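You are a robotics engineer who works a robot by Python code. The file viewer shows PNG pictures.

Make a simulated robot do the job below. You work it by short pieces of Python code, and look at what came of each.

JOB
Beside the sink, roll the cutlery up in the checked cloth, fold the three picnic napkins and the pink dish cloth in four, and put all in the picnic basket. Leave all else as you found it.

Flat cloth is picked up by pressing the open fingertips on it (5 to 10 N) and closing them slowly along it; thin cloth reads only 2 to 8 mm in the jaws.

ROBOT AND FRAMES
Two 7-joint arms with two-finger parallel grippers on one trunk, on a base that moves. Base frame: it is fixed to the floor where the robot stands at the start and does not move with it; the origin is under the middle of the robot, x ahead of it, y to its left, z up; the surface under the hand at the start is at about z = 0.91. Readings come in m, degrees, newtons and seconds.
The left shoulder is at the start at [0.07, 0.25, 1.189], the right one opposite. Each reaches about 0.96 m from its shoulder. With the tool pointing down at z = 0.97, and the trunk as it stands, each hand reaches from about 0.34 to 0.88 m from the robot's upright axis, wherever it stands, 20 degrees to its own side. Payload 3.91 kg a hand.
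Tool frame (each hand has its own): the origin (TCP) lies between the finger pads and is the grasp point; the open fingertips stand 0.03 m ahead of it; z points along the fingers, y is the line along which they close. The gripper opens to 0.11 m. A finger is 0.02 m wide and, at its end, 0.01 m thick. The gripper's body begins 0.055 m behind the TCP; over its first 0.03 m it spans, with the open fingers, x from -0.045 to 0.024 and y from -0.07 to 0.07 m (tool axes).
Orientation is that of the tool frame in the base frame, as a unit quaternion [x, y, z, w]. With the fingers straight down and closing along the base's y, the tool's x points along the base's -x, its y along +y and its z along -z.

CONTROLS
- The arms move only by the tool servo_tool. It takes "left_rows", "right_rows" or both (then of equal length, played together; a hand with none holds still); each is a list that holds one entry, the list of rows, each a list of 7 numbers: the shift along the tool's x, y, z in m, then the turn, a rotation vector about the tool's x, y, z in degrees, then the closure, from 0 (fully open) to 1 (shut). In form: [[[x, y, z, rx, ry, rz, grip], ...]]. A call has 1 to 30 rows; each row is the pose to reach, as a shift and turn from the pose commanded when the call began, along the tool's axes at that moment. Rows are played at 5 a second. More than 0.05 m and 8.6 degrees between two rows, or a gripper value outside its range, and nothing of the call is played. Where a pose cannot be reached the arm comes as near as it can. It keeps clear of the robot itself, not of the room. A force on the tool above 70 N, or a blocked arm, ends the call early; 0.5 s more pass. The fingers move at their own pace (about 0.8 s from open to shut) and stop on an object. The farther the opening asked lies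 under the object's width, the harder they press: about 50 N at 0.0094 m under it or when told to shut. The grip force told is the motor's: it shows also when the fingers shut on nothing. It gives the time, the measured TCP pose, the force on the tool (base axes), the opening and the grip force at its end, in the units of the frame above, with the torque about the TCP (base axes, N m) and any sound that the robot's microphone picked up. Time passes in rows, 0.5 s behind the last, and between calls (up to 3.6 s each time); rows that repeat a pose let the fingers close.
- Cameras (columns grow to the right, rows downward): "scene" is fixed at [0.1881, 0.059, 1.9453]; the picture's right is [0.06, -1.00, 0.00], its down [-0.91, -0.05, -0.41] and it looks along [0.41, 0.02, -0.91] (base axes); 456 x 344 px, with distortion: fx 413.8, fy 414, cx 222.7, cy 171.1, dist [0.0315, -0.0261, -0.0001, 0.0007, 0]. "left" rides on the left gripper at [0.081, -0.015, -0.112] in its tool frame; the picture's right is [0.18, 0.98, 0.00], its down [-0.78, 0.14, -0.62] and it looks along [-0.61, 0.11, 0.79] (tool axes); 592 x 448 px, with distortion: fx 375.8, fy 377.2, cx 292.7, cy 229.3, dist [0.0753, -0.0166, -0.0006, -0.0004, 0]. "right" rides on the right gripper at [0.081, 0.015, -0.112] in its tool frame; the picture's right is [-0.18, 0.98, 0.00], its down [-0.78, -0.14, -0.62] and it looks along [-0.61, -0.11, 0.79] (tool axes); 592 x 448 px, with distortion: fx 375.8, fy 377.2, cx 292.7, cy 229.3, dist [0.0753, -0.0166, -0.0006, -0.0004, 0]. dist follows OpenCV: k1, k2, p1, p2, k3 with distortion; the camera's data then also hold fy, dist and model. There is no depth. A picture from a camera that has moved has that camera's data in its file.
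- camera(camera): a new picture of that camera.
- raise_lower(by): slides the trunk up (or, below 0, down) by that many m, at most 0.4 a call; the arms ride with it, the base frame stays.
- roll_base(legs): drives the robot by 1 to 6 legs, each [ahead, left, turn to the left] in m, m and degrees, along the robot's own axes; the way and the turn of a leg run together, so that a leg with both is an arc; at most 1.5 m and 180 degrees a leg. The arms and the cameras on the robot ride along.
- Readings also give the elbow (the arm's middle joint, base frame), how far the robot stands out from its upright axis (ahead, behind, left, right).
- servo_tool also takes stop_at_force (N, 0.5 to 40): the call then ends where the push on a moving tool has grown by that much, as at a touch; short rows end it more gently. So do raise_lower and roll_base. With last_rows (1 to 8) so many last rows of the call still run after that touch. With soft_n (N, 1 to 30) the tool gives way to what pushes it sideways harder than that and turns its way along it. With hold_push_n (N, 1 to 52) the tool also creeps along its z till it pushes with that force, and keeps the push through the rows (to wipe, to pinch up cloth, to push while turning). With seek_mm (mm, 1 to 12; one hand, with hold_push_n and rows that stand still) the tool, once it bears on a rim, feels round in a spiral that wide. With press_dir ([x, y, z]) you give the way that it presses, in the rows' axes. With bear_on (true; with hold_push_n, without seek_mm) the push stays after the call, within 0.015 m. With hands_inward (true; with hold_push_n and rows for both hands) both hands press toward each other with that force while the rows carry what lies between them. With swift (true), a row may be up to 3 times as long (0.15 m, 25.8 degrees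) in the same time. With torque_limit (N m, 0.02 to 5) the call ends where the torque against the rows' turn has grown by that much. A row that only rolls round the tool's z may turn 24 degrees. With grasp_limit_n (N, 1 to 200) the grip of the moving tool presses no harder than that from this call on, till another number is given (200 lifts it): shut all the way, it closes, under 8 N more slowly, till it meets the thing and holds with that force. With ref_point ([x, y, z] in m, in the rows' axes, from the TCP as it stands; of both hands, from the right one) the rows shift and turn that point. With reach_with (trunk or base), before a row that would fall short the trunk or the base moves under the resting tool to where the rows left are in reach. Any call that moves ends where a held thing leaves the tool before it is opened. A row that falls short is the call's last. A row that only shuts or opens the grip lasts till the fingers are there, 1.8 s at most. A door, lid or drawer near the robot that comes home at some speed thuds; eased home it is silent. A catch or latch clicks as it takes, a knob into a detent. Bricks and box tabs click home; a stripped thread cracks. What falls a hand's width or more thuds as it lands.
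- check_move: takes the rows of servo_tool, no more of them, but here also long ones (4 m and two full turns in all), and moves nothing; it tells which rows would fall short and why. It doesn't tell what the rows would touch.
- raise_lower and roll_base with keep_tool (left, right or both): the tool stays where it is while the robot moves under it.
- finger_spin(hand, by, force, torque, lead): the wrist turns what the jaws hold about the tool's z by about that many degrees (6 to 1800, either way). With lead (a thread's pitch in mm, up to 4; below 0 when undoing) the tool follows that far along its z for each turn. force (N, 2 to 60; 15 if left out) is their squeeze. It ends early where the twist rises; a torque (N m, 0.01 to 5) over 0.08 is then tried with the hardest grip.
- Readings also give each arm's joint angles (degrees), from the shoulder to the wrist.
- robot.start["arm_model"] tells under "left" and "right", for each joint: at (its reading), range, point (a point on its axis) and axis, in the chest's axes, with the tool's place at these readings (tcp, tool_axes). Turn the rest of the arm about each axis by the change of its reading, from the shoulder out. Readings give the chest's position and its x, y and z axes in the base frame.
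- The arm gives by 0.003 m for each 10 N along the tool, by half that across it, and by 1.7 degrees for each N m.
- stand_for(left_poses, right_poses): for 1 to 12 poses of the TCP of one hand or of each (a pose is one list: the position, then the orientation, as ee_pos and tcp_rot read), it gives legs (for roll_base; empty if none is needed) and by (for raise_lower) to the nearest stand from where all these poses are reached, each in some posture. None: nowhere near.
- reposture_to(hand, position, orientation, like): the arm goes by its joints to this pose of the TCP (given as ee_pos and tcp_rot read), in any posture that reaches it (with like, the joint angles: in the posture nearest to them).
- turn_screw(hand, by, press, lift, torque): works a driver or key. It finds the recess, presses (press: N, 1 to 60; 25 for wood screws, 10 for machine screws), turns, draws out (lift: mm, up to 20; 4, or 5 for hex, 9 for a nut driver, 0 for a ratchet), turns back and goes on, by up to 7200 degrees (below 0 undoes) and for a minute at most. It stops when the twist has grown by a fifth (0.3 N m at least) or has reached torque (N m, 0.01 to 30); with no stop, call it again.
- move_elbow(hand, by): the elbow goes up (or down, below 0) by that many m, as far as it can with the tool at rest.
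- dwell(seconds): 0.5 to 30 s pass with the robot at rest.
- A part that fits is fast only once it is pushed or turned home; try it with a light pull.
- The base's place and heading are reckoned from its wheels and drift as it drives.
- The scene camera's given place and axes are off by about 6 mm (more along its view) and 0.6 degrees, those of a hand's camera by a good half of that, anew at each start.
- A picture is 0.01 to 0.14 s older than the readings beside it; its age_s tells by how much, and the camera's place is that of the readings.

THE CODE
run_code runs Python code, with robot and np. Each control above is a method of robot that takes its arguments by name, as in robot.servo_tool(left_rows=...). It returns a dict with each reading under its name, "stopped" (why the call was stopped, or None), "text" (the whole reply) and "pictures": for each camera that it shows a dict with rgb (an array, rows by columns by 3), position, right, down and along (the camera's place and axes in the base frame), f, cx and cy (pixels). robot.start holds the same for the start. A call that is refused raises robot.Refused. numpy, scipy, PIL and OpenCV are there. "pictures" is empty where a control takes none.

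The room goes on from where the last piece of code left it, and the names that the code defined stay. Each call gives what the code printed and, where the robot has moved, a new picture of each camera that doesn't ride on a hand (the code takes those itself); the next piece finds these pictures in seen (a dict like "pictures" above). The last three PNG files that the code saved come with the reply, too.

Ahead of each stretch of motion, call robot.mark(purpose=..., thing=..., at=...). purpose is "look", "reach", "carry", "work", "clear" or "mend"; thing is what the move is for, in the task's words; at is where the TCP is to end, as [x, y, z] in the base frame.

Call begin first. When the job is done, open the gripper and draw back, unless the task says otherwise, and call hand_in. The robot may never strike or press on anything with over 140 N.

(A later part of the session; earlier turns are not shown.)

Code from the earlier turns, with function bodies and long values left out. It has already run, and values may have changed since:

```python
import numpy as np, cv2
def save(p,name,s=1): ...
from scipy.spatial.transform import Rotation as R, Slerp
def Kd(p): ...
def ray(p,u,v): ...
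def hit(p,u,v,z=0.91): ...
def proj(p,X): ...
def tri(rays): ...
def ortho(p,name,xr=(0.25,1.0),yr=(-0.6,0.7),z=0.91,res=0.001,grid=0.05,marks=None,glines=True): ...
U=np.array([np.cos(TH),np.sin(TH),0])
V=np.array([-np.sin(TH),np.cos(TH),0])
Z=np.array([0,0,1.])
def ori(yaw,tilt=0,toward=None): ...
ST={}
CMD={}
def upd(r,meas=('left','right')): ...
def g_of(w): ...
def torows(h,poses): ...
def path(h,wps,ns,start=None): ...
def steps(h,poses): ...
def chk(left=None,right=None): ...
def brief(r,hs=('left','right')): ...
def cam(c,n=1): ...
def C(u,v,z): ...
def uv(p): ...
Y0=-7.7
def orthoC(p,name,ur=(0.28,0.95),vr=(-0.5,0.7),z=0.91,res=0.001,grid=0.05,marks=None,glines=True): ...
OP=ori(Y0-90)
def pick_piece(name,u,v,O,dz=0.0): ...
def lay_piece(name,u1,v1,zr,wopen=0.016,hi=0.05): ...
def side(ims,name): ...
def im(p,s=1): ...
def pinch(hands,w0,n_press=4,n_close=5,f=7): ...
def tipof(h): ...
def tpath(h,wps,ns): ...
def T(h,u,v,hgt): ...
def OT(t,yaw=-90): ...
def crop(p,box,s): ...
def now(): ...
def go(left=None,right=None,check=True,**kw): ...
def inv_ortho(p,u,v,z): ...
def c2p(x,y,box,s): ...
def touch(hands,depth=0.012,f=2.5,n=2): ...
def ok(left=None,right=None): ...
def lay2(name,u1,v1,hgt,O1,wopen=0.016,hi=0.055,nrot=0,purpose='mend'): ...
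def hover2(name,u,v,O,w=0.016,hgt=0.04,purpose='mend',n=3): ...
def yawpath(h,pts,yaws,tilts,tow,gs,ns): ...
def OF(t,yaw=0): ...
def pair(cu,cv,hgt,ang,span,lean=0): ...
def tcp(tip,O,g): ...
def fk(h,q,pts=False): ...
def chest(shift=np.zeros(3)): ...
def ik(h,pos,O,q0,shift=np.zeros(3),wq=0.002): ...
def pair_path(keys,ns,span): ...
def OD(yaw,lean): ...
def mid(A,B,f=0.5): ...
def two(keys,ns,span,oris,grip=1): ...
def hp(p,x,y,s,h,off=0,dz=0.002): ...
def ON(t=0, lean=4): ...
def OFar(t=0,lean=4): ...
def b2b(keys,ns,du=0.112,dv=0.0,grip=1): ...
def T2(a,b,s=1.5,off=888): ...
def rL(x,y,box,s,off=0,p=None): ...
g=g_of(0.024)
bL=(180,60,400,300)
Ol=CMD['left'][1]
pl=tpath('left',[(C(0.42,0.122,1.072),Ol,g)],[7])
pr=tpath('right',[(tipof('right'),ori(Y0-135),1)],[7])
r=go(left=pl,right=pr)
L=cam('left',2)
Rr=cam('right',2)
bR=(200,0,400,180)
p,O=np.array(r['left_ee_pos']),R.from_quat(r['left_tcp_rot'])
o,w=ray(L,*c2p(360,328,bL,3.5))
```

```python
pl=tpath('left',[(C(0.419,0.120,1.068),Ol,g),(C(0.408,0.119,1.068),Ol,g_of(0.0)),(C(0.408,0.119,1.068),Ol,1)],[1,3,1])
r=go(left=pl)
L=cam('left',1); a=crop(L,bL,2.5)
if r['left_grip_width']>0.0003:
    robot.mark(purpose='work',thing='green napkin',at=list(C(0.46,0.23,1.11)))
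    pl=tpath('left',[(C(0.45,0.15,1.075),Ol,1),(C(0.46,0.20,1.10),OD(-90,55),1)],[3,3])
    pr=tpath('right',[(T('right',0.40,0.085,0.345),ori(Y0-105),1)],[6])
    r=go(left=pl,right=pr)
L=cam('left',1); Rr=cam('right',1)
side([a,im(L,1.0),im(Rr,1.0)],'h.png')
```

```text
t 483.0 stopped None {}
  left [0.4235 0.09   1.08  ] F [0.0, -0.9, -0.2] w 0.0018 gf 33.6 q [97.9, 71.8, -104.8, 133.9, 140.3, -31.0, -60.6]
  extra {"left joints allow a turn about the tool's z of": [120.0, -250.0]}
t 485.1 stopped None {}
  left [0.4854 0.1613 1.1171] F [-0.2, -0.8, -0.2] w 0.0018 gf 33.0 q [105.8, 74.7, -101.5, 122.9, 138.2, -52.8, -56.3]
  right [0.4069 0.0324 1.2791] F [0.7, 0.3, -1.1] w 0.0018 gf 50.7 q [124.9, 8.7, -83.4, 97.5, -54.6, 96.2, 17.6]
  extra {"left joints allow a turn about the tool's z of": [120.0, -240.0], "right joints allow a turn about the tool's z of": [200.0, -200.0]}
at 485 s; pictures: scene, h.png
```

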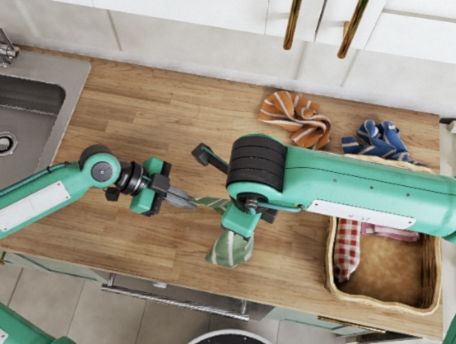

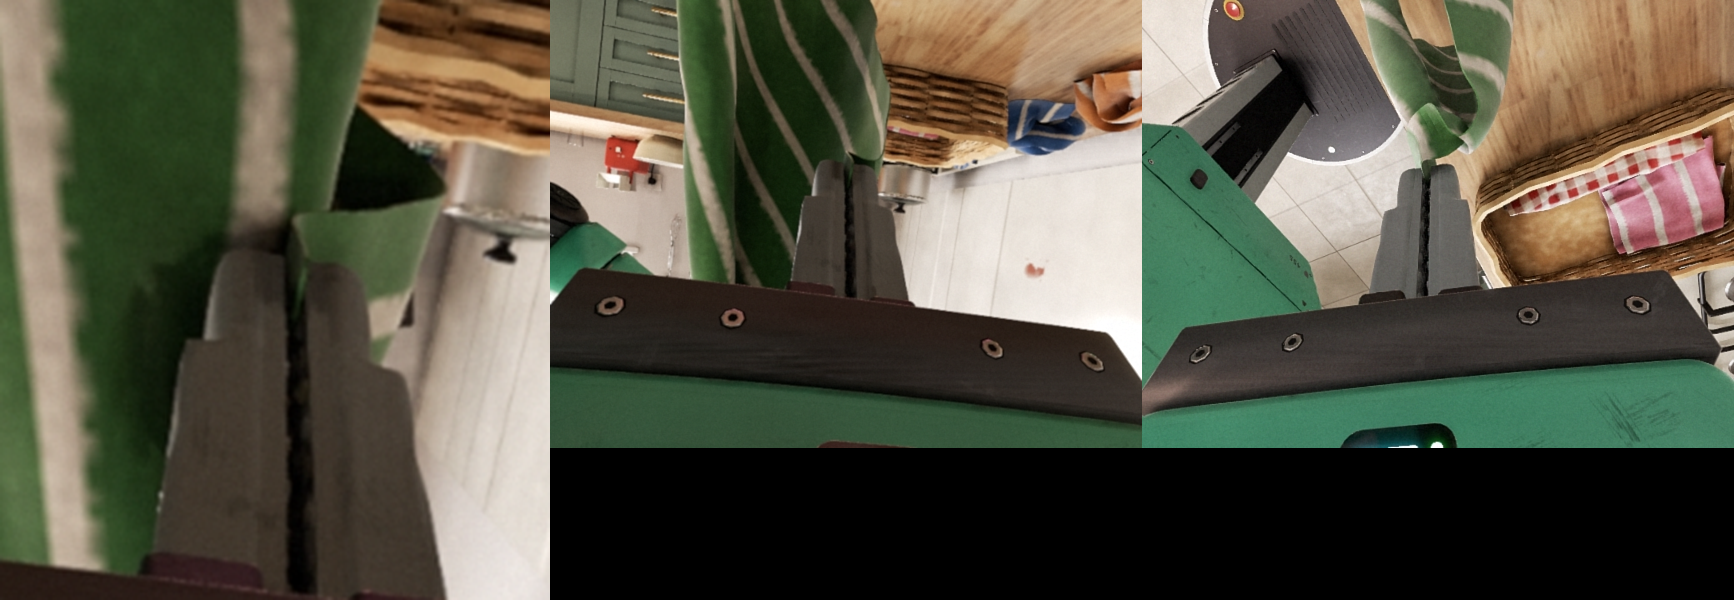

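```python
robot.mark(purpose='work',thing='green napkin',at=list(T('left',0.41,0.24,0.32)))
pl=tpath('left',[(T('left',0.435,0.235,0.24),OD(-90,30),1),(T('left',0.41,0.24,0.29),OD(-90,0),1)],[4,4])
pr=tpath('right',[(T('right',0.405,0.045,0.325),ori(Y0-97),1),(T('right',0.41,0.02,0.29),OP,1)],[4,4])
print([round(float(np.linalg.norm((a[0]+a[1].apply([0,0,.03]))-(b[0]+b[1].apply([0,0,.03])))),3) for a,b in zip(pl,pr)])
r=go(left=pl,right=pr)
S=cam('scene',1); L=cam('left',1); Rr=cam('right',1)
side([im(Rr,1.3),im(L,1.3)],'h.png'); side([crop(S,(120,140,340,320),4)],'s.png')
```

```text
[0.201, 0.203, 0.206, 0.209, 0.21, 0.213, 0.216, 0.22]
t 488.4 stopped None {}
  left [0.4375 0.1818 1.2323] F [-0.3, -0.8, -0.1] w 0.0018 gf 33.0 q [135.3, 53.6, -102.2, 122.0, 125.0, -97.3, -21.8]
  right [ 0.4087 -0.0344  1.2235] F [0.7, 0.1, -0.8] w 0.0018 gf 50.5 q [117.5, 18.3, -83.3, 108.8, -60.4, 95.5, 3.2]
  extra {"left joints allow a turn about the tool's z of": [160.0, -210.0], "right joints allow a turn about the tool's z of": [220.0, -180.0]}
at 489 s; pictures: scene, h.png, s.png
```

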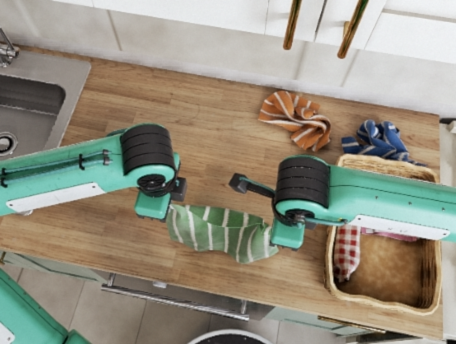

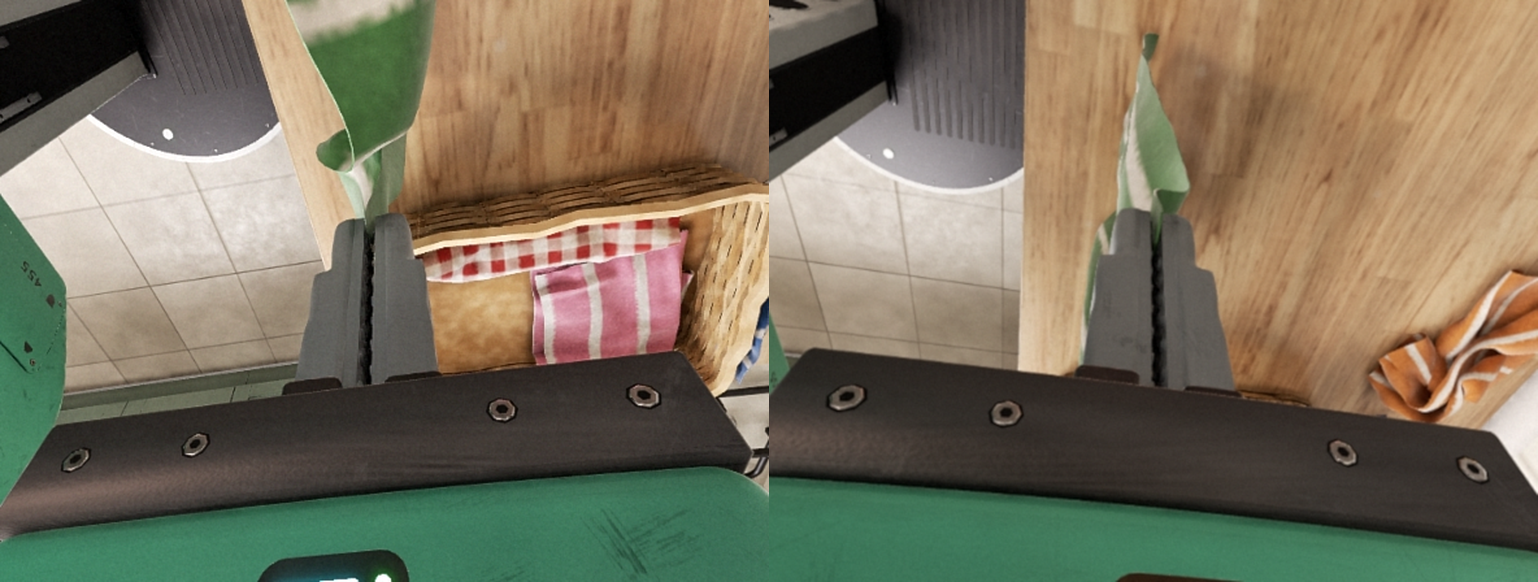

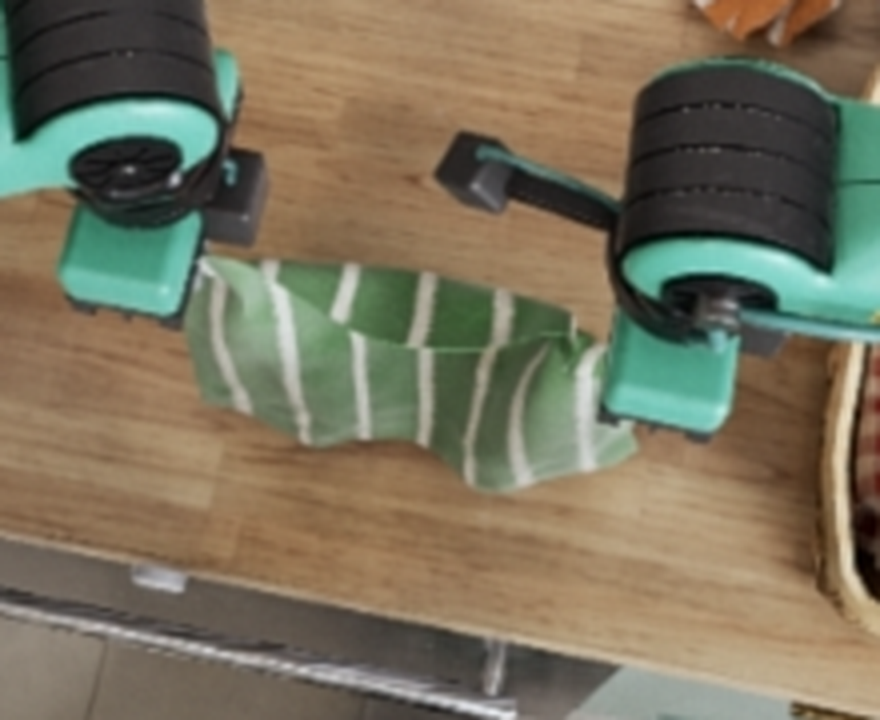

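```python
pl=tpath('left',[(T('left',0.41,0.275,0.30),OP,1)],[4])
pr=tpath('right',[(T('right',0.41,0.01,0.30),OP,1)],[4])
r=go(left=pl,right=pr,stop_at_force=2.0)
S=cam('scene',1); L=cam('left',1); Rr=cam('right',1)
side([im(Rr,1.3),im(L,1.3)],'h.png'); side([crop(S,(120,140,340,320),4)],'s.png')
print(uv(tipof('left')),uv(tipof('right')))
```

```text
t 491.0 stopped None {}
  left [0.4419 0.2166 1.2423] F [-0.2, -0.8, -0.2] w 0.0018 gf 33.1 q [135.7, 58.2, -101.5, 121.2, 124.4, -101.4, -25.6]
  right [ 0.4068 -0.0442  1.2335] F [0.8, 0.3, -0.9] w 0.0018 gf 50.2 q [118.0, 19.7, -82.5, 109.0, -59.5, 96.6, 2.6]
  extra {"left joints allow a turn about the tool's z of": [150.0, -210.0], "right joints allow a turn about the tool's z of": [220.0, -180.0]}
[0.41   0.275  1.2125] [0.41  0.01  1.208]
at 492 s; pictures: scene, h.png, s.png
```

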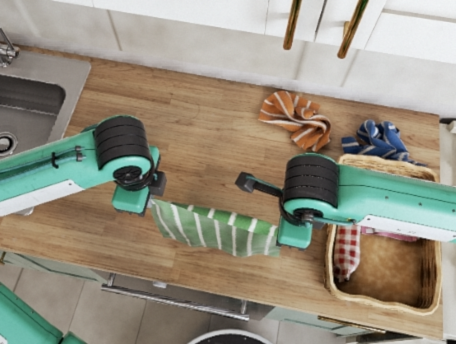

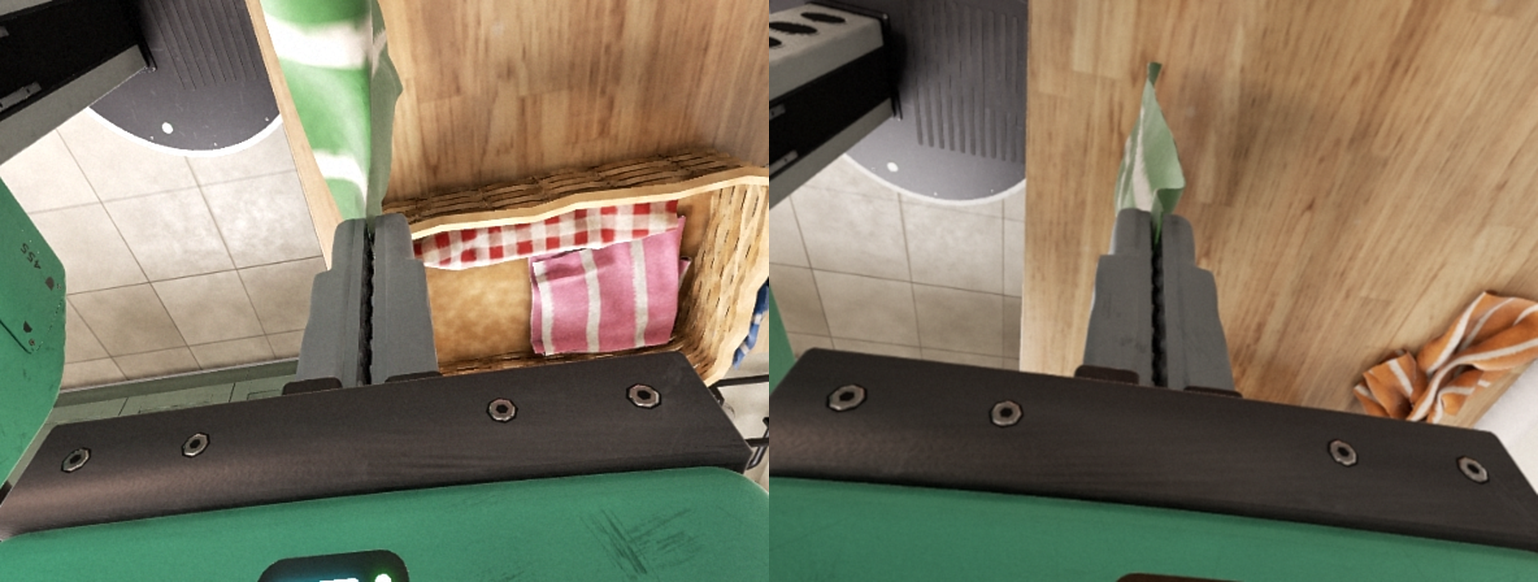

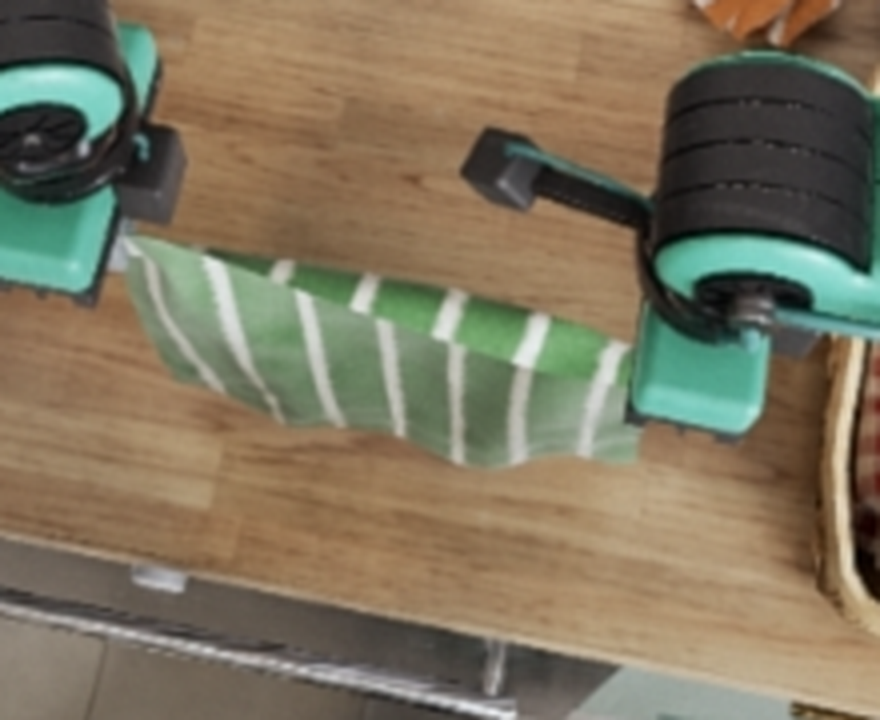

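```python
robot.mark(purpose='work',thing='green napkin',at=list(T('left',0.61,0.277,0.155)))
pl=tpath('left',[(T('left',0.44,0.277,0.265),OP,1),(T('left',0.52,0.277,0.205),OP,1),(T('left',0.61,0.277,0.125),OP,1)],[3,4,5])
pr=tpath('right',[(T('right',0.44,0.007,0.24),OP,1),(T('right',0.52,0.007,0.177),OP,1),(T('right',0.61,0.007,0.097),OP,1)],[3,4,5])
r=go(left=pl,right=pr)
S=cam('scene',3); L=cam('left',1); Rr=cam('right',1)
side([im(Rr,1.3),im(L,1.3)],'h.png')
orthoC(S,'o.png',ur=(0.32,0.70),vr=(-0.1,0.35),res=0.0005)
```

```text
t 494.5 stopped None {}
  left [0.641  0.1913 1.066 ] F [-0.8, -4.3, -0.5] w 0.0018 gf 33.7 q [113.1, 46.0, -111.9, 97.5, 104.8, -83.1, -42.1]
  right [ 0.6051 -0.0744  1.0303] F [1.1, 3.6, 0.1] w 0.0018 gf 49.9 q [98.6, 15.9, -97.1, 85.9, -81.6, 85.7, -21.0]
  extra {"left joints allow a turn about the tool's z of": [130.0, -220.0], "right joints allow a turn about the tool's z of": [210.0, -150.0]}
at 495 s; pictures: scene, h.png, o.png
```

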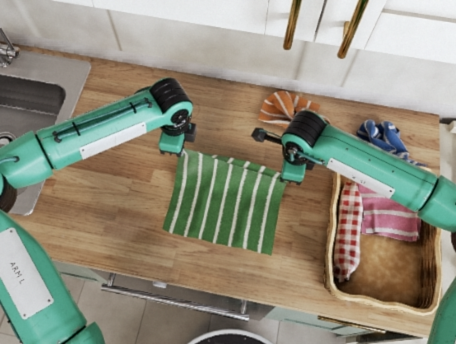

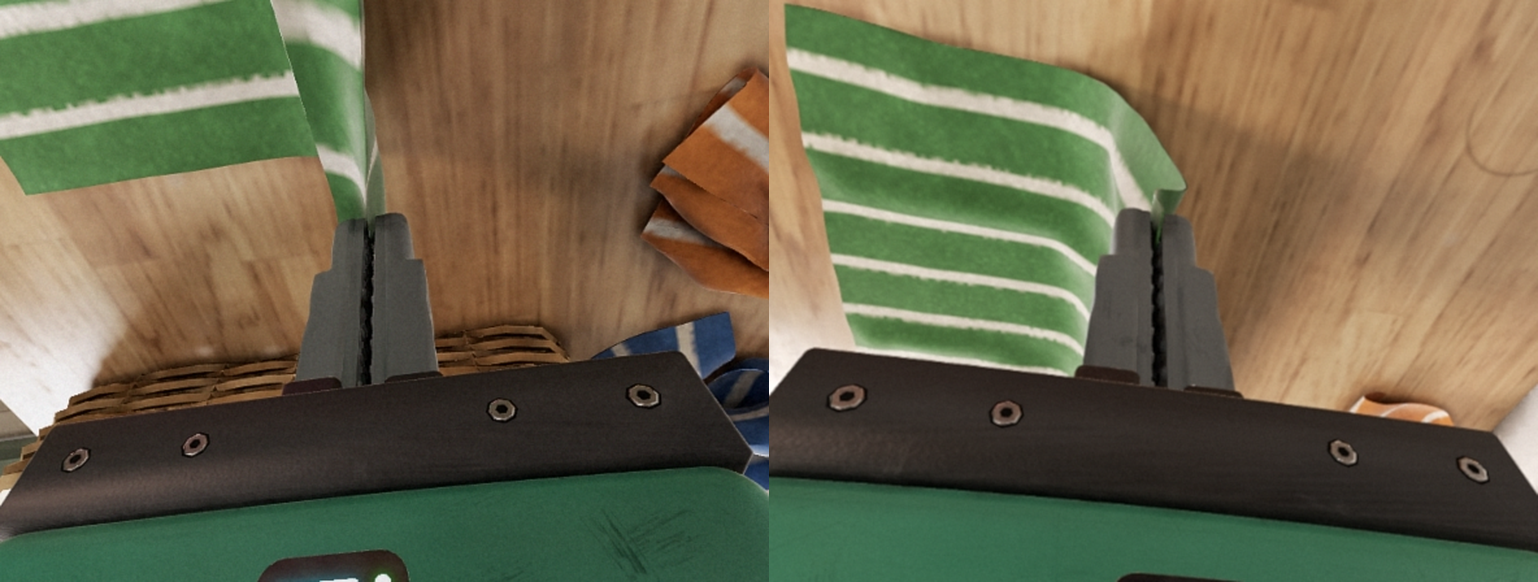

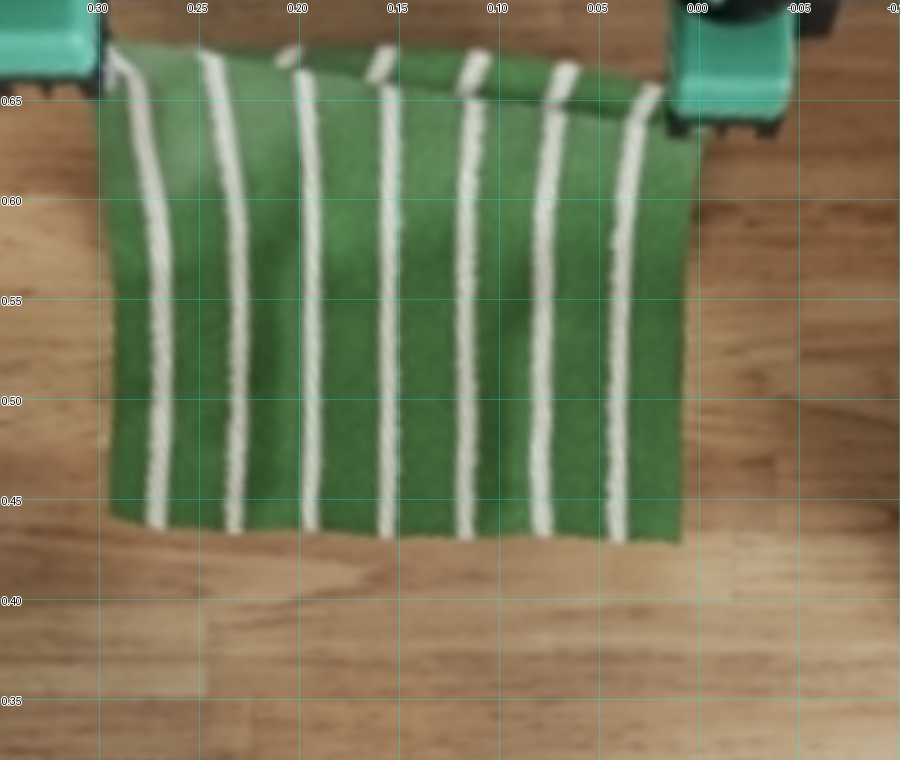

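```python
robot.mark(purpose='work',thing='green napkin',at=list(T('left',0.45,0.283,0.04)))
def TU(O,t): return R.from_rotvec(np.cross(-Z,U)*np.radians(t))*O
pl=tpath('left',[(T('left',0.56,0.279,0.115),TU(OP,5),1),(T('left',0.505,0.281,0.075),TU(OP,14),1),(T('left',0.467,0.282,0.032),TU(OP,22),1)],[3,3,3])
pr=tpath('right',[(T('right',0.56,0.012,0.087),TU(OP,3),1),(T('right',0.515,0.014,0.06),TU(OP,8),1),(T('right',0.485,0.016,0.03),TU(OP,12),1)],[3,3,3])
r=go(left=pl,right=pr)
S=cam('scene',3); L=cam('left',1); Rr=cam('right',1)
orthoC(L,'o1.png',ur=(0.38,0.60),vr=(0.16,0.36),res=0.0003,z=0.9135)
orthoC(Rr,'o2.png',ur=(0.38,0.60),vr=(-0.05,0.15),res=0.0003,z=0.909)
orthoC(S,'o.png',ur=(0.32,0.70),vr=(-0.1,0.35),res=0.0005)
```

```text
t 497.8 stopped None {}
  left [0.4894 0.2184 0.9719] F [-0.2, -0.8, 0.1] w 0.0018 gf 33.0 q [110.4, 64.5, -121.1, 138.1, 63.9, -69.9, -11.1]
  right [ 0.4762 -0.0475  0.9629] F [0.7, 0.3, -0.8] w 0.0018 gf 49.9 q [97.9, 17.5, -104.3, 114.7, -100.4, 77.8, 8.5]
  extra {"left joints allow a turn about the tool's z of": [160.0, -190.0], "right joints allow a turn about the tool's z of": [180.0, -180.0]}
at 498 s; pictures: scene, o1.png, o2.png, o.png
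```

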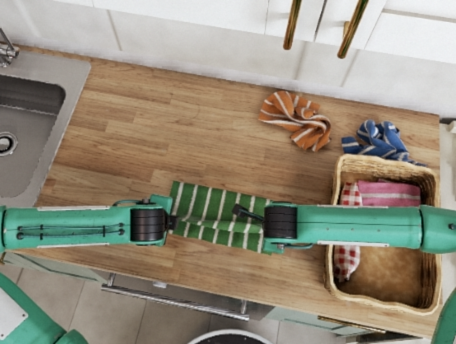

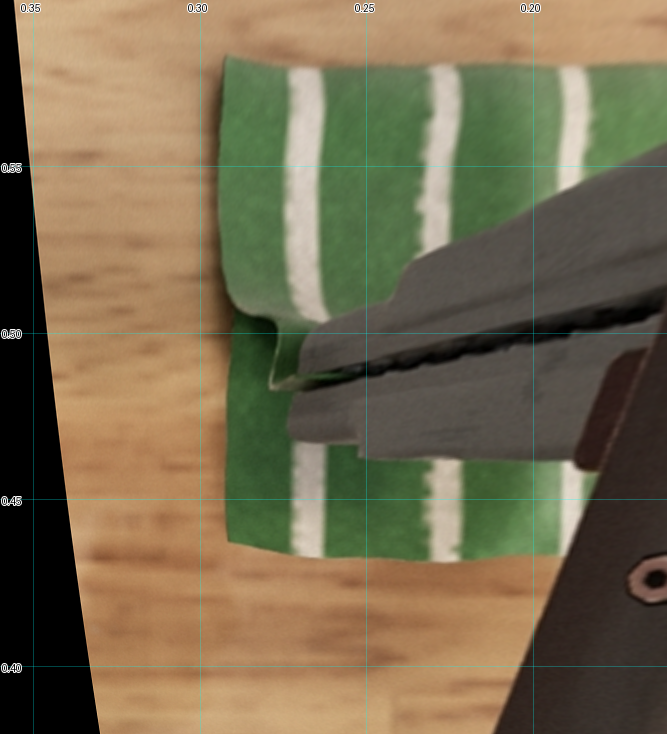

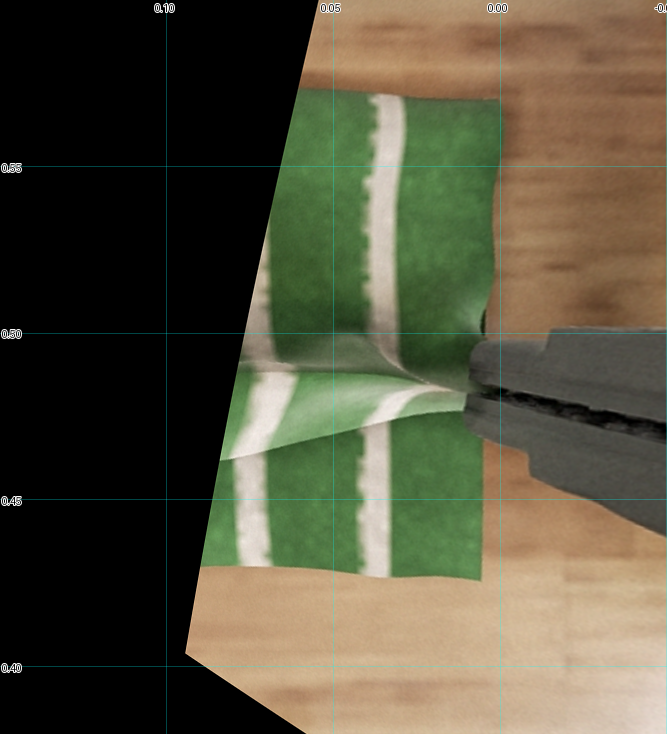

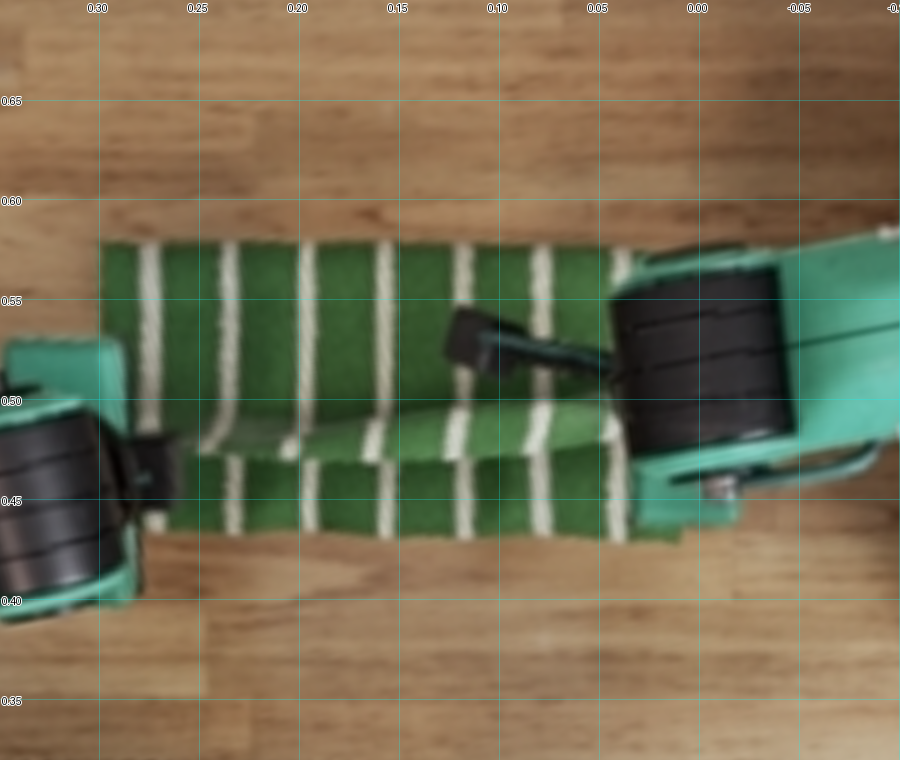

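```python
gl=g_of(0.018); gr=g_of(0.033)
pl=tpath('left',[(T('left',0.447,0.282,0.014),TU(OP,24),1),(T('left',0.443,0.282,0.014),TU(OP,20),gl),(T('left',0.415,0.285,0.016),TU(OP,10),gl),(T('left',0.42,0.30,0.06),TU(OP,0),gl)],[2,2,3,2])
pr=tpath('right',[(T('right',0.466,0.016,0.014),TU(OP,6),1),(T('right',0.450,0.016,0.012),OP,gr),(T('right',0.410,0.016,0.012),OP,gr),(T('right',0.42,0.016,0.06),OP,gr)],[2,2,3,2])
r=go(left=pl,right=pr)
S=cam('scene',3); L=cam('left',1); Rr=cam('right',1)
orthoC(L,'o1.png',ur=(0.38,0.60),vr=(0.16,0.36),res=0.0003,z=0.9135)
orthoC(Rr,'o2.png',ur=(0.38,0.60),vr=(-0.05,0.15),res=0.0003,z=0.909)
orthoC(S,'o.png',ur=(0.32,0.70),vr=(-0.1,0.35),res=0.0005)
```

```text
t 500.7 stopped None {}
  left [0.4555 0.2415 1.0018] F [-0.1, -0.6, -0.2] w 0.0176 gf 0.2 q [116.3, 65.8, -119.1, 132.6, 94.2, -79.3, -25.8]
  right [ 0.4184 -0.0393  0.9931] F [0.8, 0.1, -0.8] w 0.0332 gf 0.2 q [98.8, 18.3, -99.3, 118.0, -86.1, 80.4, 8.5]
  extra {"left joints allow a turn about the tool's z of": [140.0, -200.0], "right joints allow a turn about the tool's z of": [160.0, -180.0]}
at 501 s; pictures: scene, o1.png, o2.png, o.png
```

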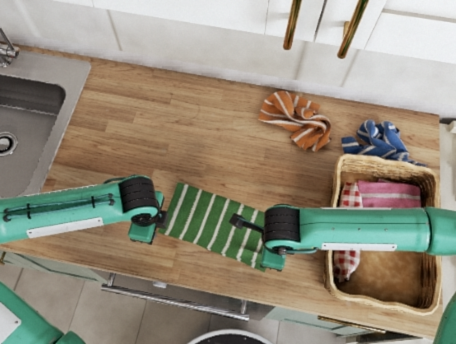

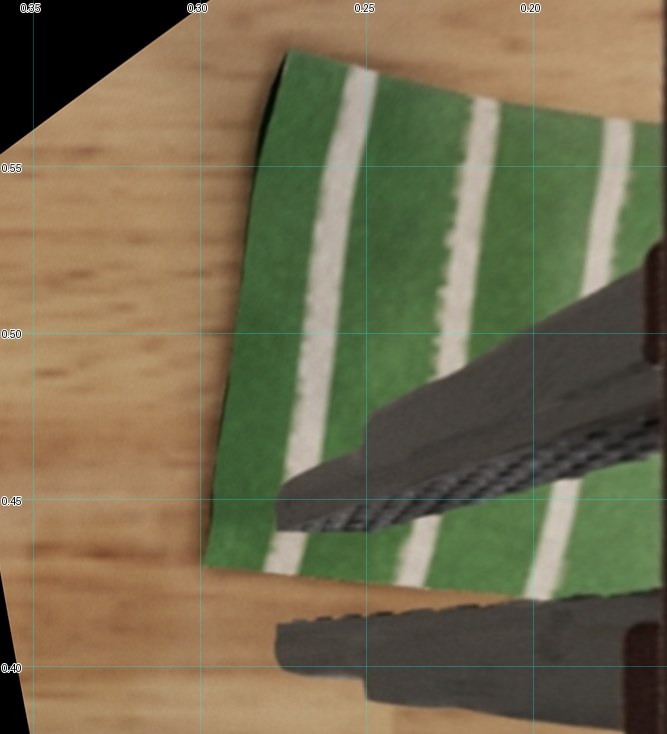

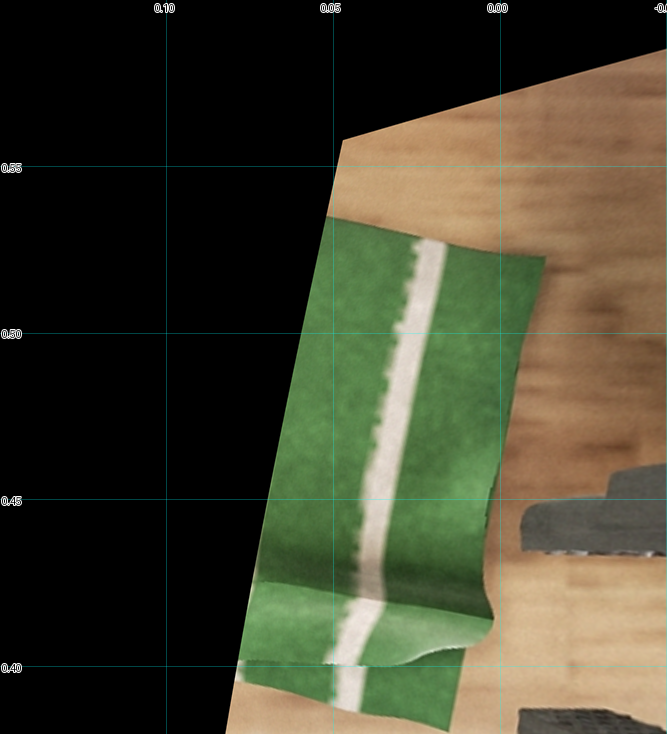

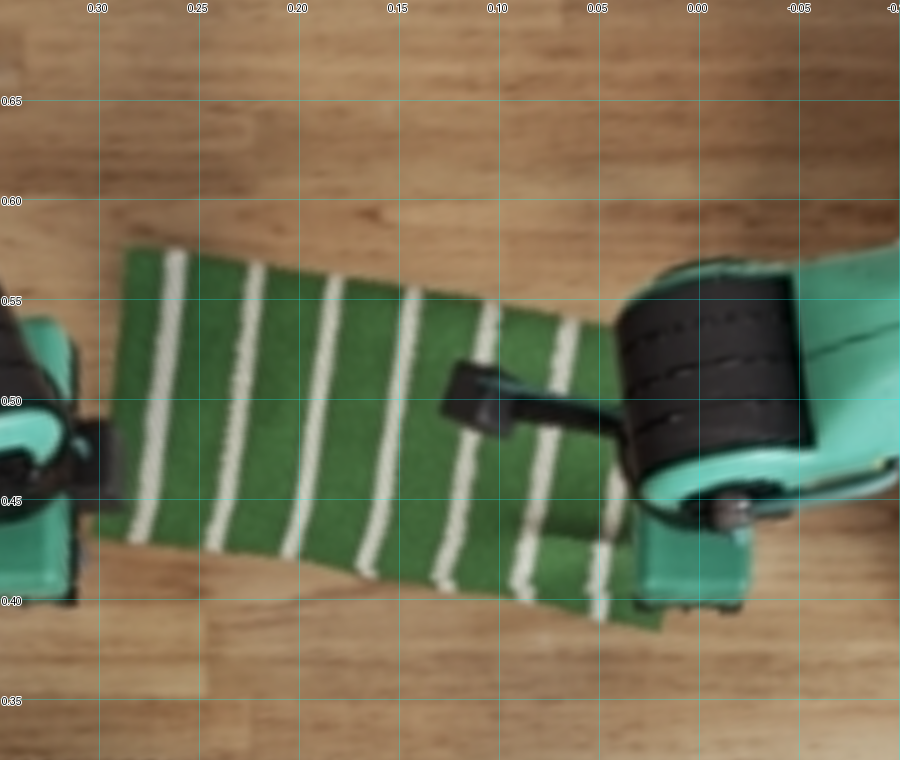

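```python
def sag(h): return np.array(ST[h+'_ee_pos'])-CMD[h][0]
print(sag('left'),sag('right'))
def RZ(a,O): return R.from_euler('z',a,degrees=True)*O
robot.mark(purpose='reach',thing='green napkin',at=list(T('right',0.54,0.1385,0.034)))
g=g_of(0.032); yw=-9.5
pr=tpath('right',[(T('right',0.50,0.06,0.07),ori(Y0-140),g),(T('right',0.54,0.1385,0.035),RZ(yw,OFar()),g),(T('right',0.54,0.1385,0.0045),RZ(yw,OFar()),g)],[7,7,3])
pl=tpath('left',[(T('left',0.42,0.27,0.06),ori(Y0-35),g),(T('left',0.424,0.163,0.035),RZ(yw,ON()),g),(T('left',0.428,0.156,0.000),RZ(yw,ON()),g)],[8,6,3])
chk(pl,pr)
r=go(left=pl,right=pr)
L=cam('left',1); Rr=cam('right',1)
side([im(Rr,1.3),im(L,1.3)],'h.png')
```

```text
[-0.0009088   0.00047924 -0.0007    ] [ 4.32771531e-05  1.11846668e-03 -4.90000000e-03]
left 17 rows, max step 0.024 m 6.9 deg
right 17 rows, max step 0.018 m 7.1 deg
every row is in reach
t 504.9 stopped None {}
  left [0.4424 0.0976 0.944 ] F [0.0, -0.5, 5.8] w 0.0316 gf 0.1 q [106.8, 39.5, -118.5, 130.8, 83.9, -67.8, 81.0]
  right [0.5556 0.0644 0.9393] F [0.6, 0.1, 5.0] w 0.0322 gf 0.0 q [93.9, -0.8, -103.7, 80.3, -79.9, 77.2, 88.2]
  extra {"left joints allow a turn about the tool's z of": [170.0, -90.0], "right joints allow a turn about the tool's z of": [100.0, -260.0]}
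at 505 s; pictures: scene, h.png
```

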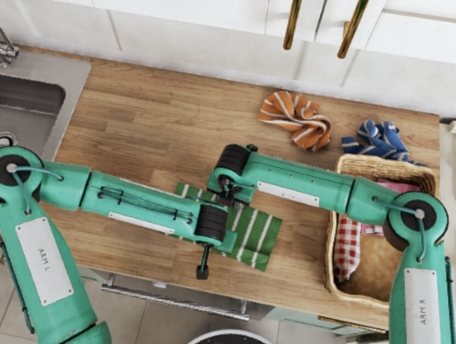

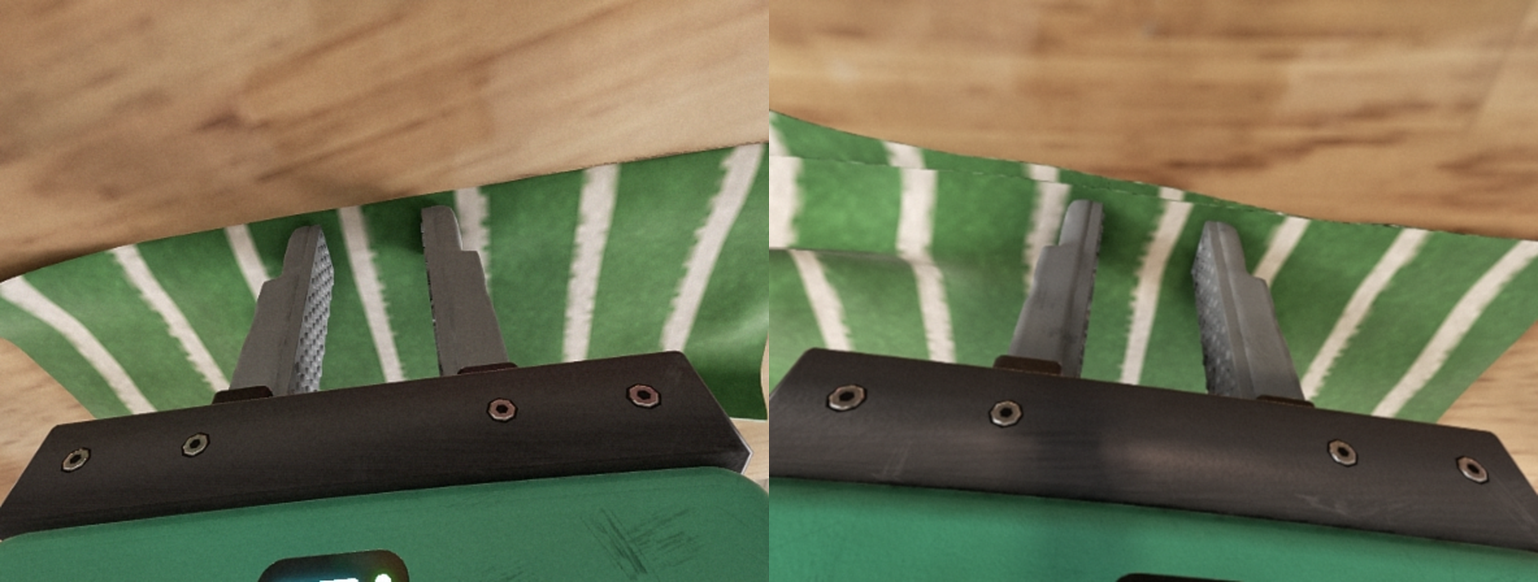

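```python
robot.mark(purpose='work',thing='green napkin',at=list(T('right',0.52,0.11,0.22)))
r=pinch(['left','right'],0.032,n_press=1,n_close=4,f=7.5)
def b2b(keys,ns,du=0.112,grip=1):
    """keys: (u centre, v, h, tilt, yaw[, grip]); left near, right far"""
    def pt(k,s): 
        d=R.from_euler('z',k[4],degrees=True).apply([s*du/2,0,0]); return k[0]+d[0],k[1]+d[1]
    pl=tpath('left',[(T('left',*pt(k,-1),k[2]),RZ(k[4],ON(k[3])),k[5] if len(k)>5 else grip) for k in keys],ns)
    pr=tpath('right',[(T('right',*pt(k,1),k[2]+0.002),RZ(k[4],OFar(k[3])),k[5] if len(k)>5 else grip) for k in keys],ns)
    return pl,pr
if min(r['left_grip_width'],r['right_grip_width'])>0.002:
    pl,pr=b2b([(0.482,0.145,0.08,0,-8),(0.46,0.11,0.20,0,0)],[4,4],du=0.113)
    r=go(left=pl,right=pr)
S=cam('scene',1); L=cam('left',1); Rr=cam('right',1)
side([im(Rr,1.3),im(L,1.3)],'h.png'); print(sag('left'),sag('right'))
```

```text
t 516.7 stopped None {}
  left [0.4425 0.0976 0.9439] F [0.5, -1.4, 8.6] w 0.0016 gf 26.6 q [106.6, 39.6, -118.3, 130.6, 84.1, -67.9, 80.8]
  right [0.5558 0.0653 0.9394] F [0.1, -0.1, 5.7] w 0.0016 gf 31.0 q [93.9, -1.0, -103.7, 80.0, -80.0, 77.3, 88.6]
  extra {'left_mean force': [-0.06, -0.99, 7.56], 'right_mean force': [0.06, -0.16, 7.45], "left joints allow a turn about the tool's z of": [170.0, -90.0], "right joints allow a turn about the tool's z of": [100.0, -260.0]}
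[0. 0. 0.] [0. 0. 0.]
at 517 s; pictures: scene, h.png
```

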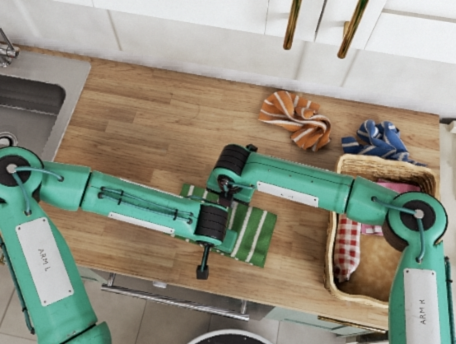

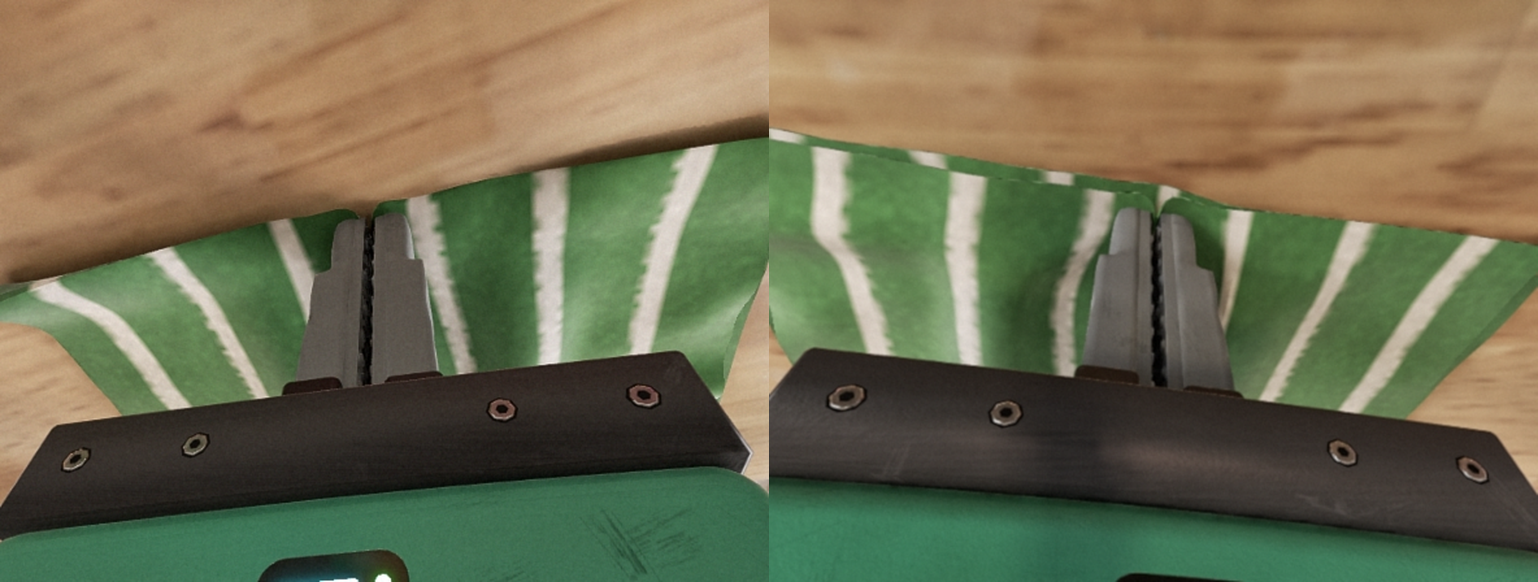

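```python
pl,pr=b2b([(0.482,0.145,0.08,0,-8),(0.46,0.11,0.20,0,0)],[4,4],du=0.113)
r=go(left=pl,right=pr)
S=cam('scene',1); L=cam('left',1); Rr=cam('right',1)
side([im(Rr,1.3),im(L,1.3)],'h.png'); print(sag('left'),sag('right'))
```

```text
t 519.4 stopped None {}
  left [0.4123 0.0555 1.1397] F [0.1, -0.6, -0.1] w 0.0016 gf 27.2 q [125.0, 35.5, -101.4, 128.0, 113.9, -80.6, 88.2]
  right [0.5285 0.0376 1.1366] F [0.7, 0.2, -0.6] w 0.0016 gf 31.7 q [108.0, 4.8, -91.4, 85.6, -68.3, 92.0, 80.3]
  extra {"left joints allow a turn about the tool's z of": [180.0, -120.0], "right joints allow a turn about the tool's z of": [120.0, -170.0]}
[-0.00022638  0.00027488 -0.00272692] [-0.00015513 -0.0019239  -0.00332692]
at 520 s; pictures: scene, h.png
```

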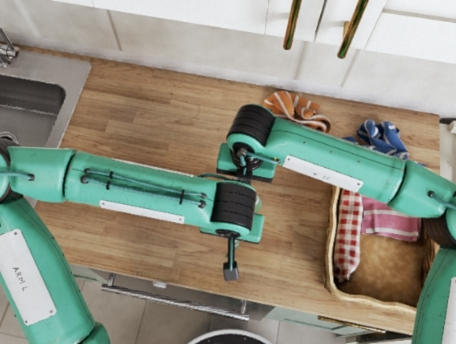

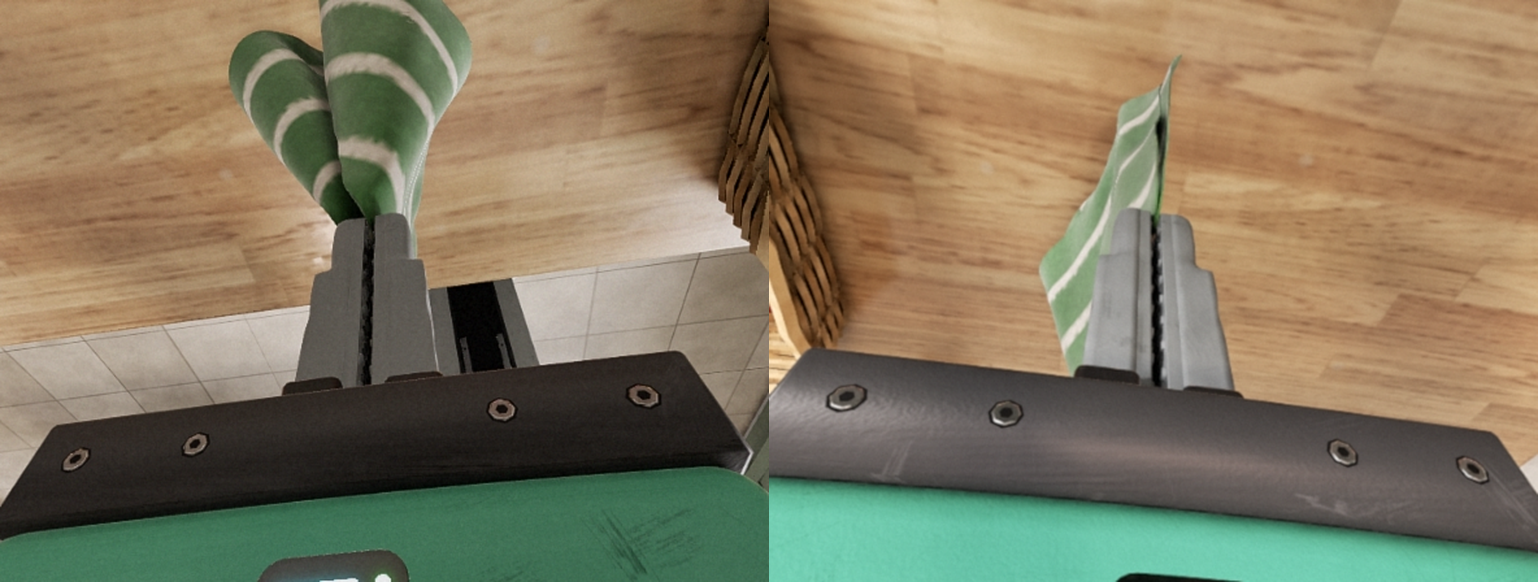

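```python
robot.mark(purpose='mend',thing='green napkin',at=list(T('right',0.50,0.13,0.05)))
pl,pr=b2b([(0.57,0.13,0.235,0,0),(0.55,0.13,0.17,0,0),(0.49,0.13,0.085,0,0),(0.44,0.13,0.03,0,0)],[4,3,4,3],du=0.113)
r=go(left=pl,right=pr)
S=cam('scene',1); L=cam('left',1); Rr=cam('right',1)
side([im(Rr,1.3),im(L,1.3)],'h.png')
orthoC(S,'o.png',ur=(0.32,0.75),vr=(-0.1,0.35),res=0.0005)
```

```text
t 524.1 stopped None {}
  left [0.3959 0.0782 0.9691] F [0.0, -0.8, 0.1] w 0.0016 gf 26.1 q [109.5, 34.9, -115.8, 136.5, 86.5, -69.6, 100.0]
  right [0.5116 0.0615 0.9676] F [0.8, 0.0, -0.8] w 0.0016 gf 31.5 q [95.9, 1.7, -101.1, 89.6, -80.0, 79.4, 85.3]
  extra {"left joints allow a turn about the tool's z of": [180.0, -70.0], "right joints allow a turn about the tool's z of": [90.0, -170.0]}
at 524 s; pictures: scene, h.png, o.png
```

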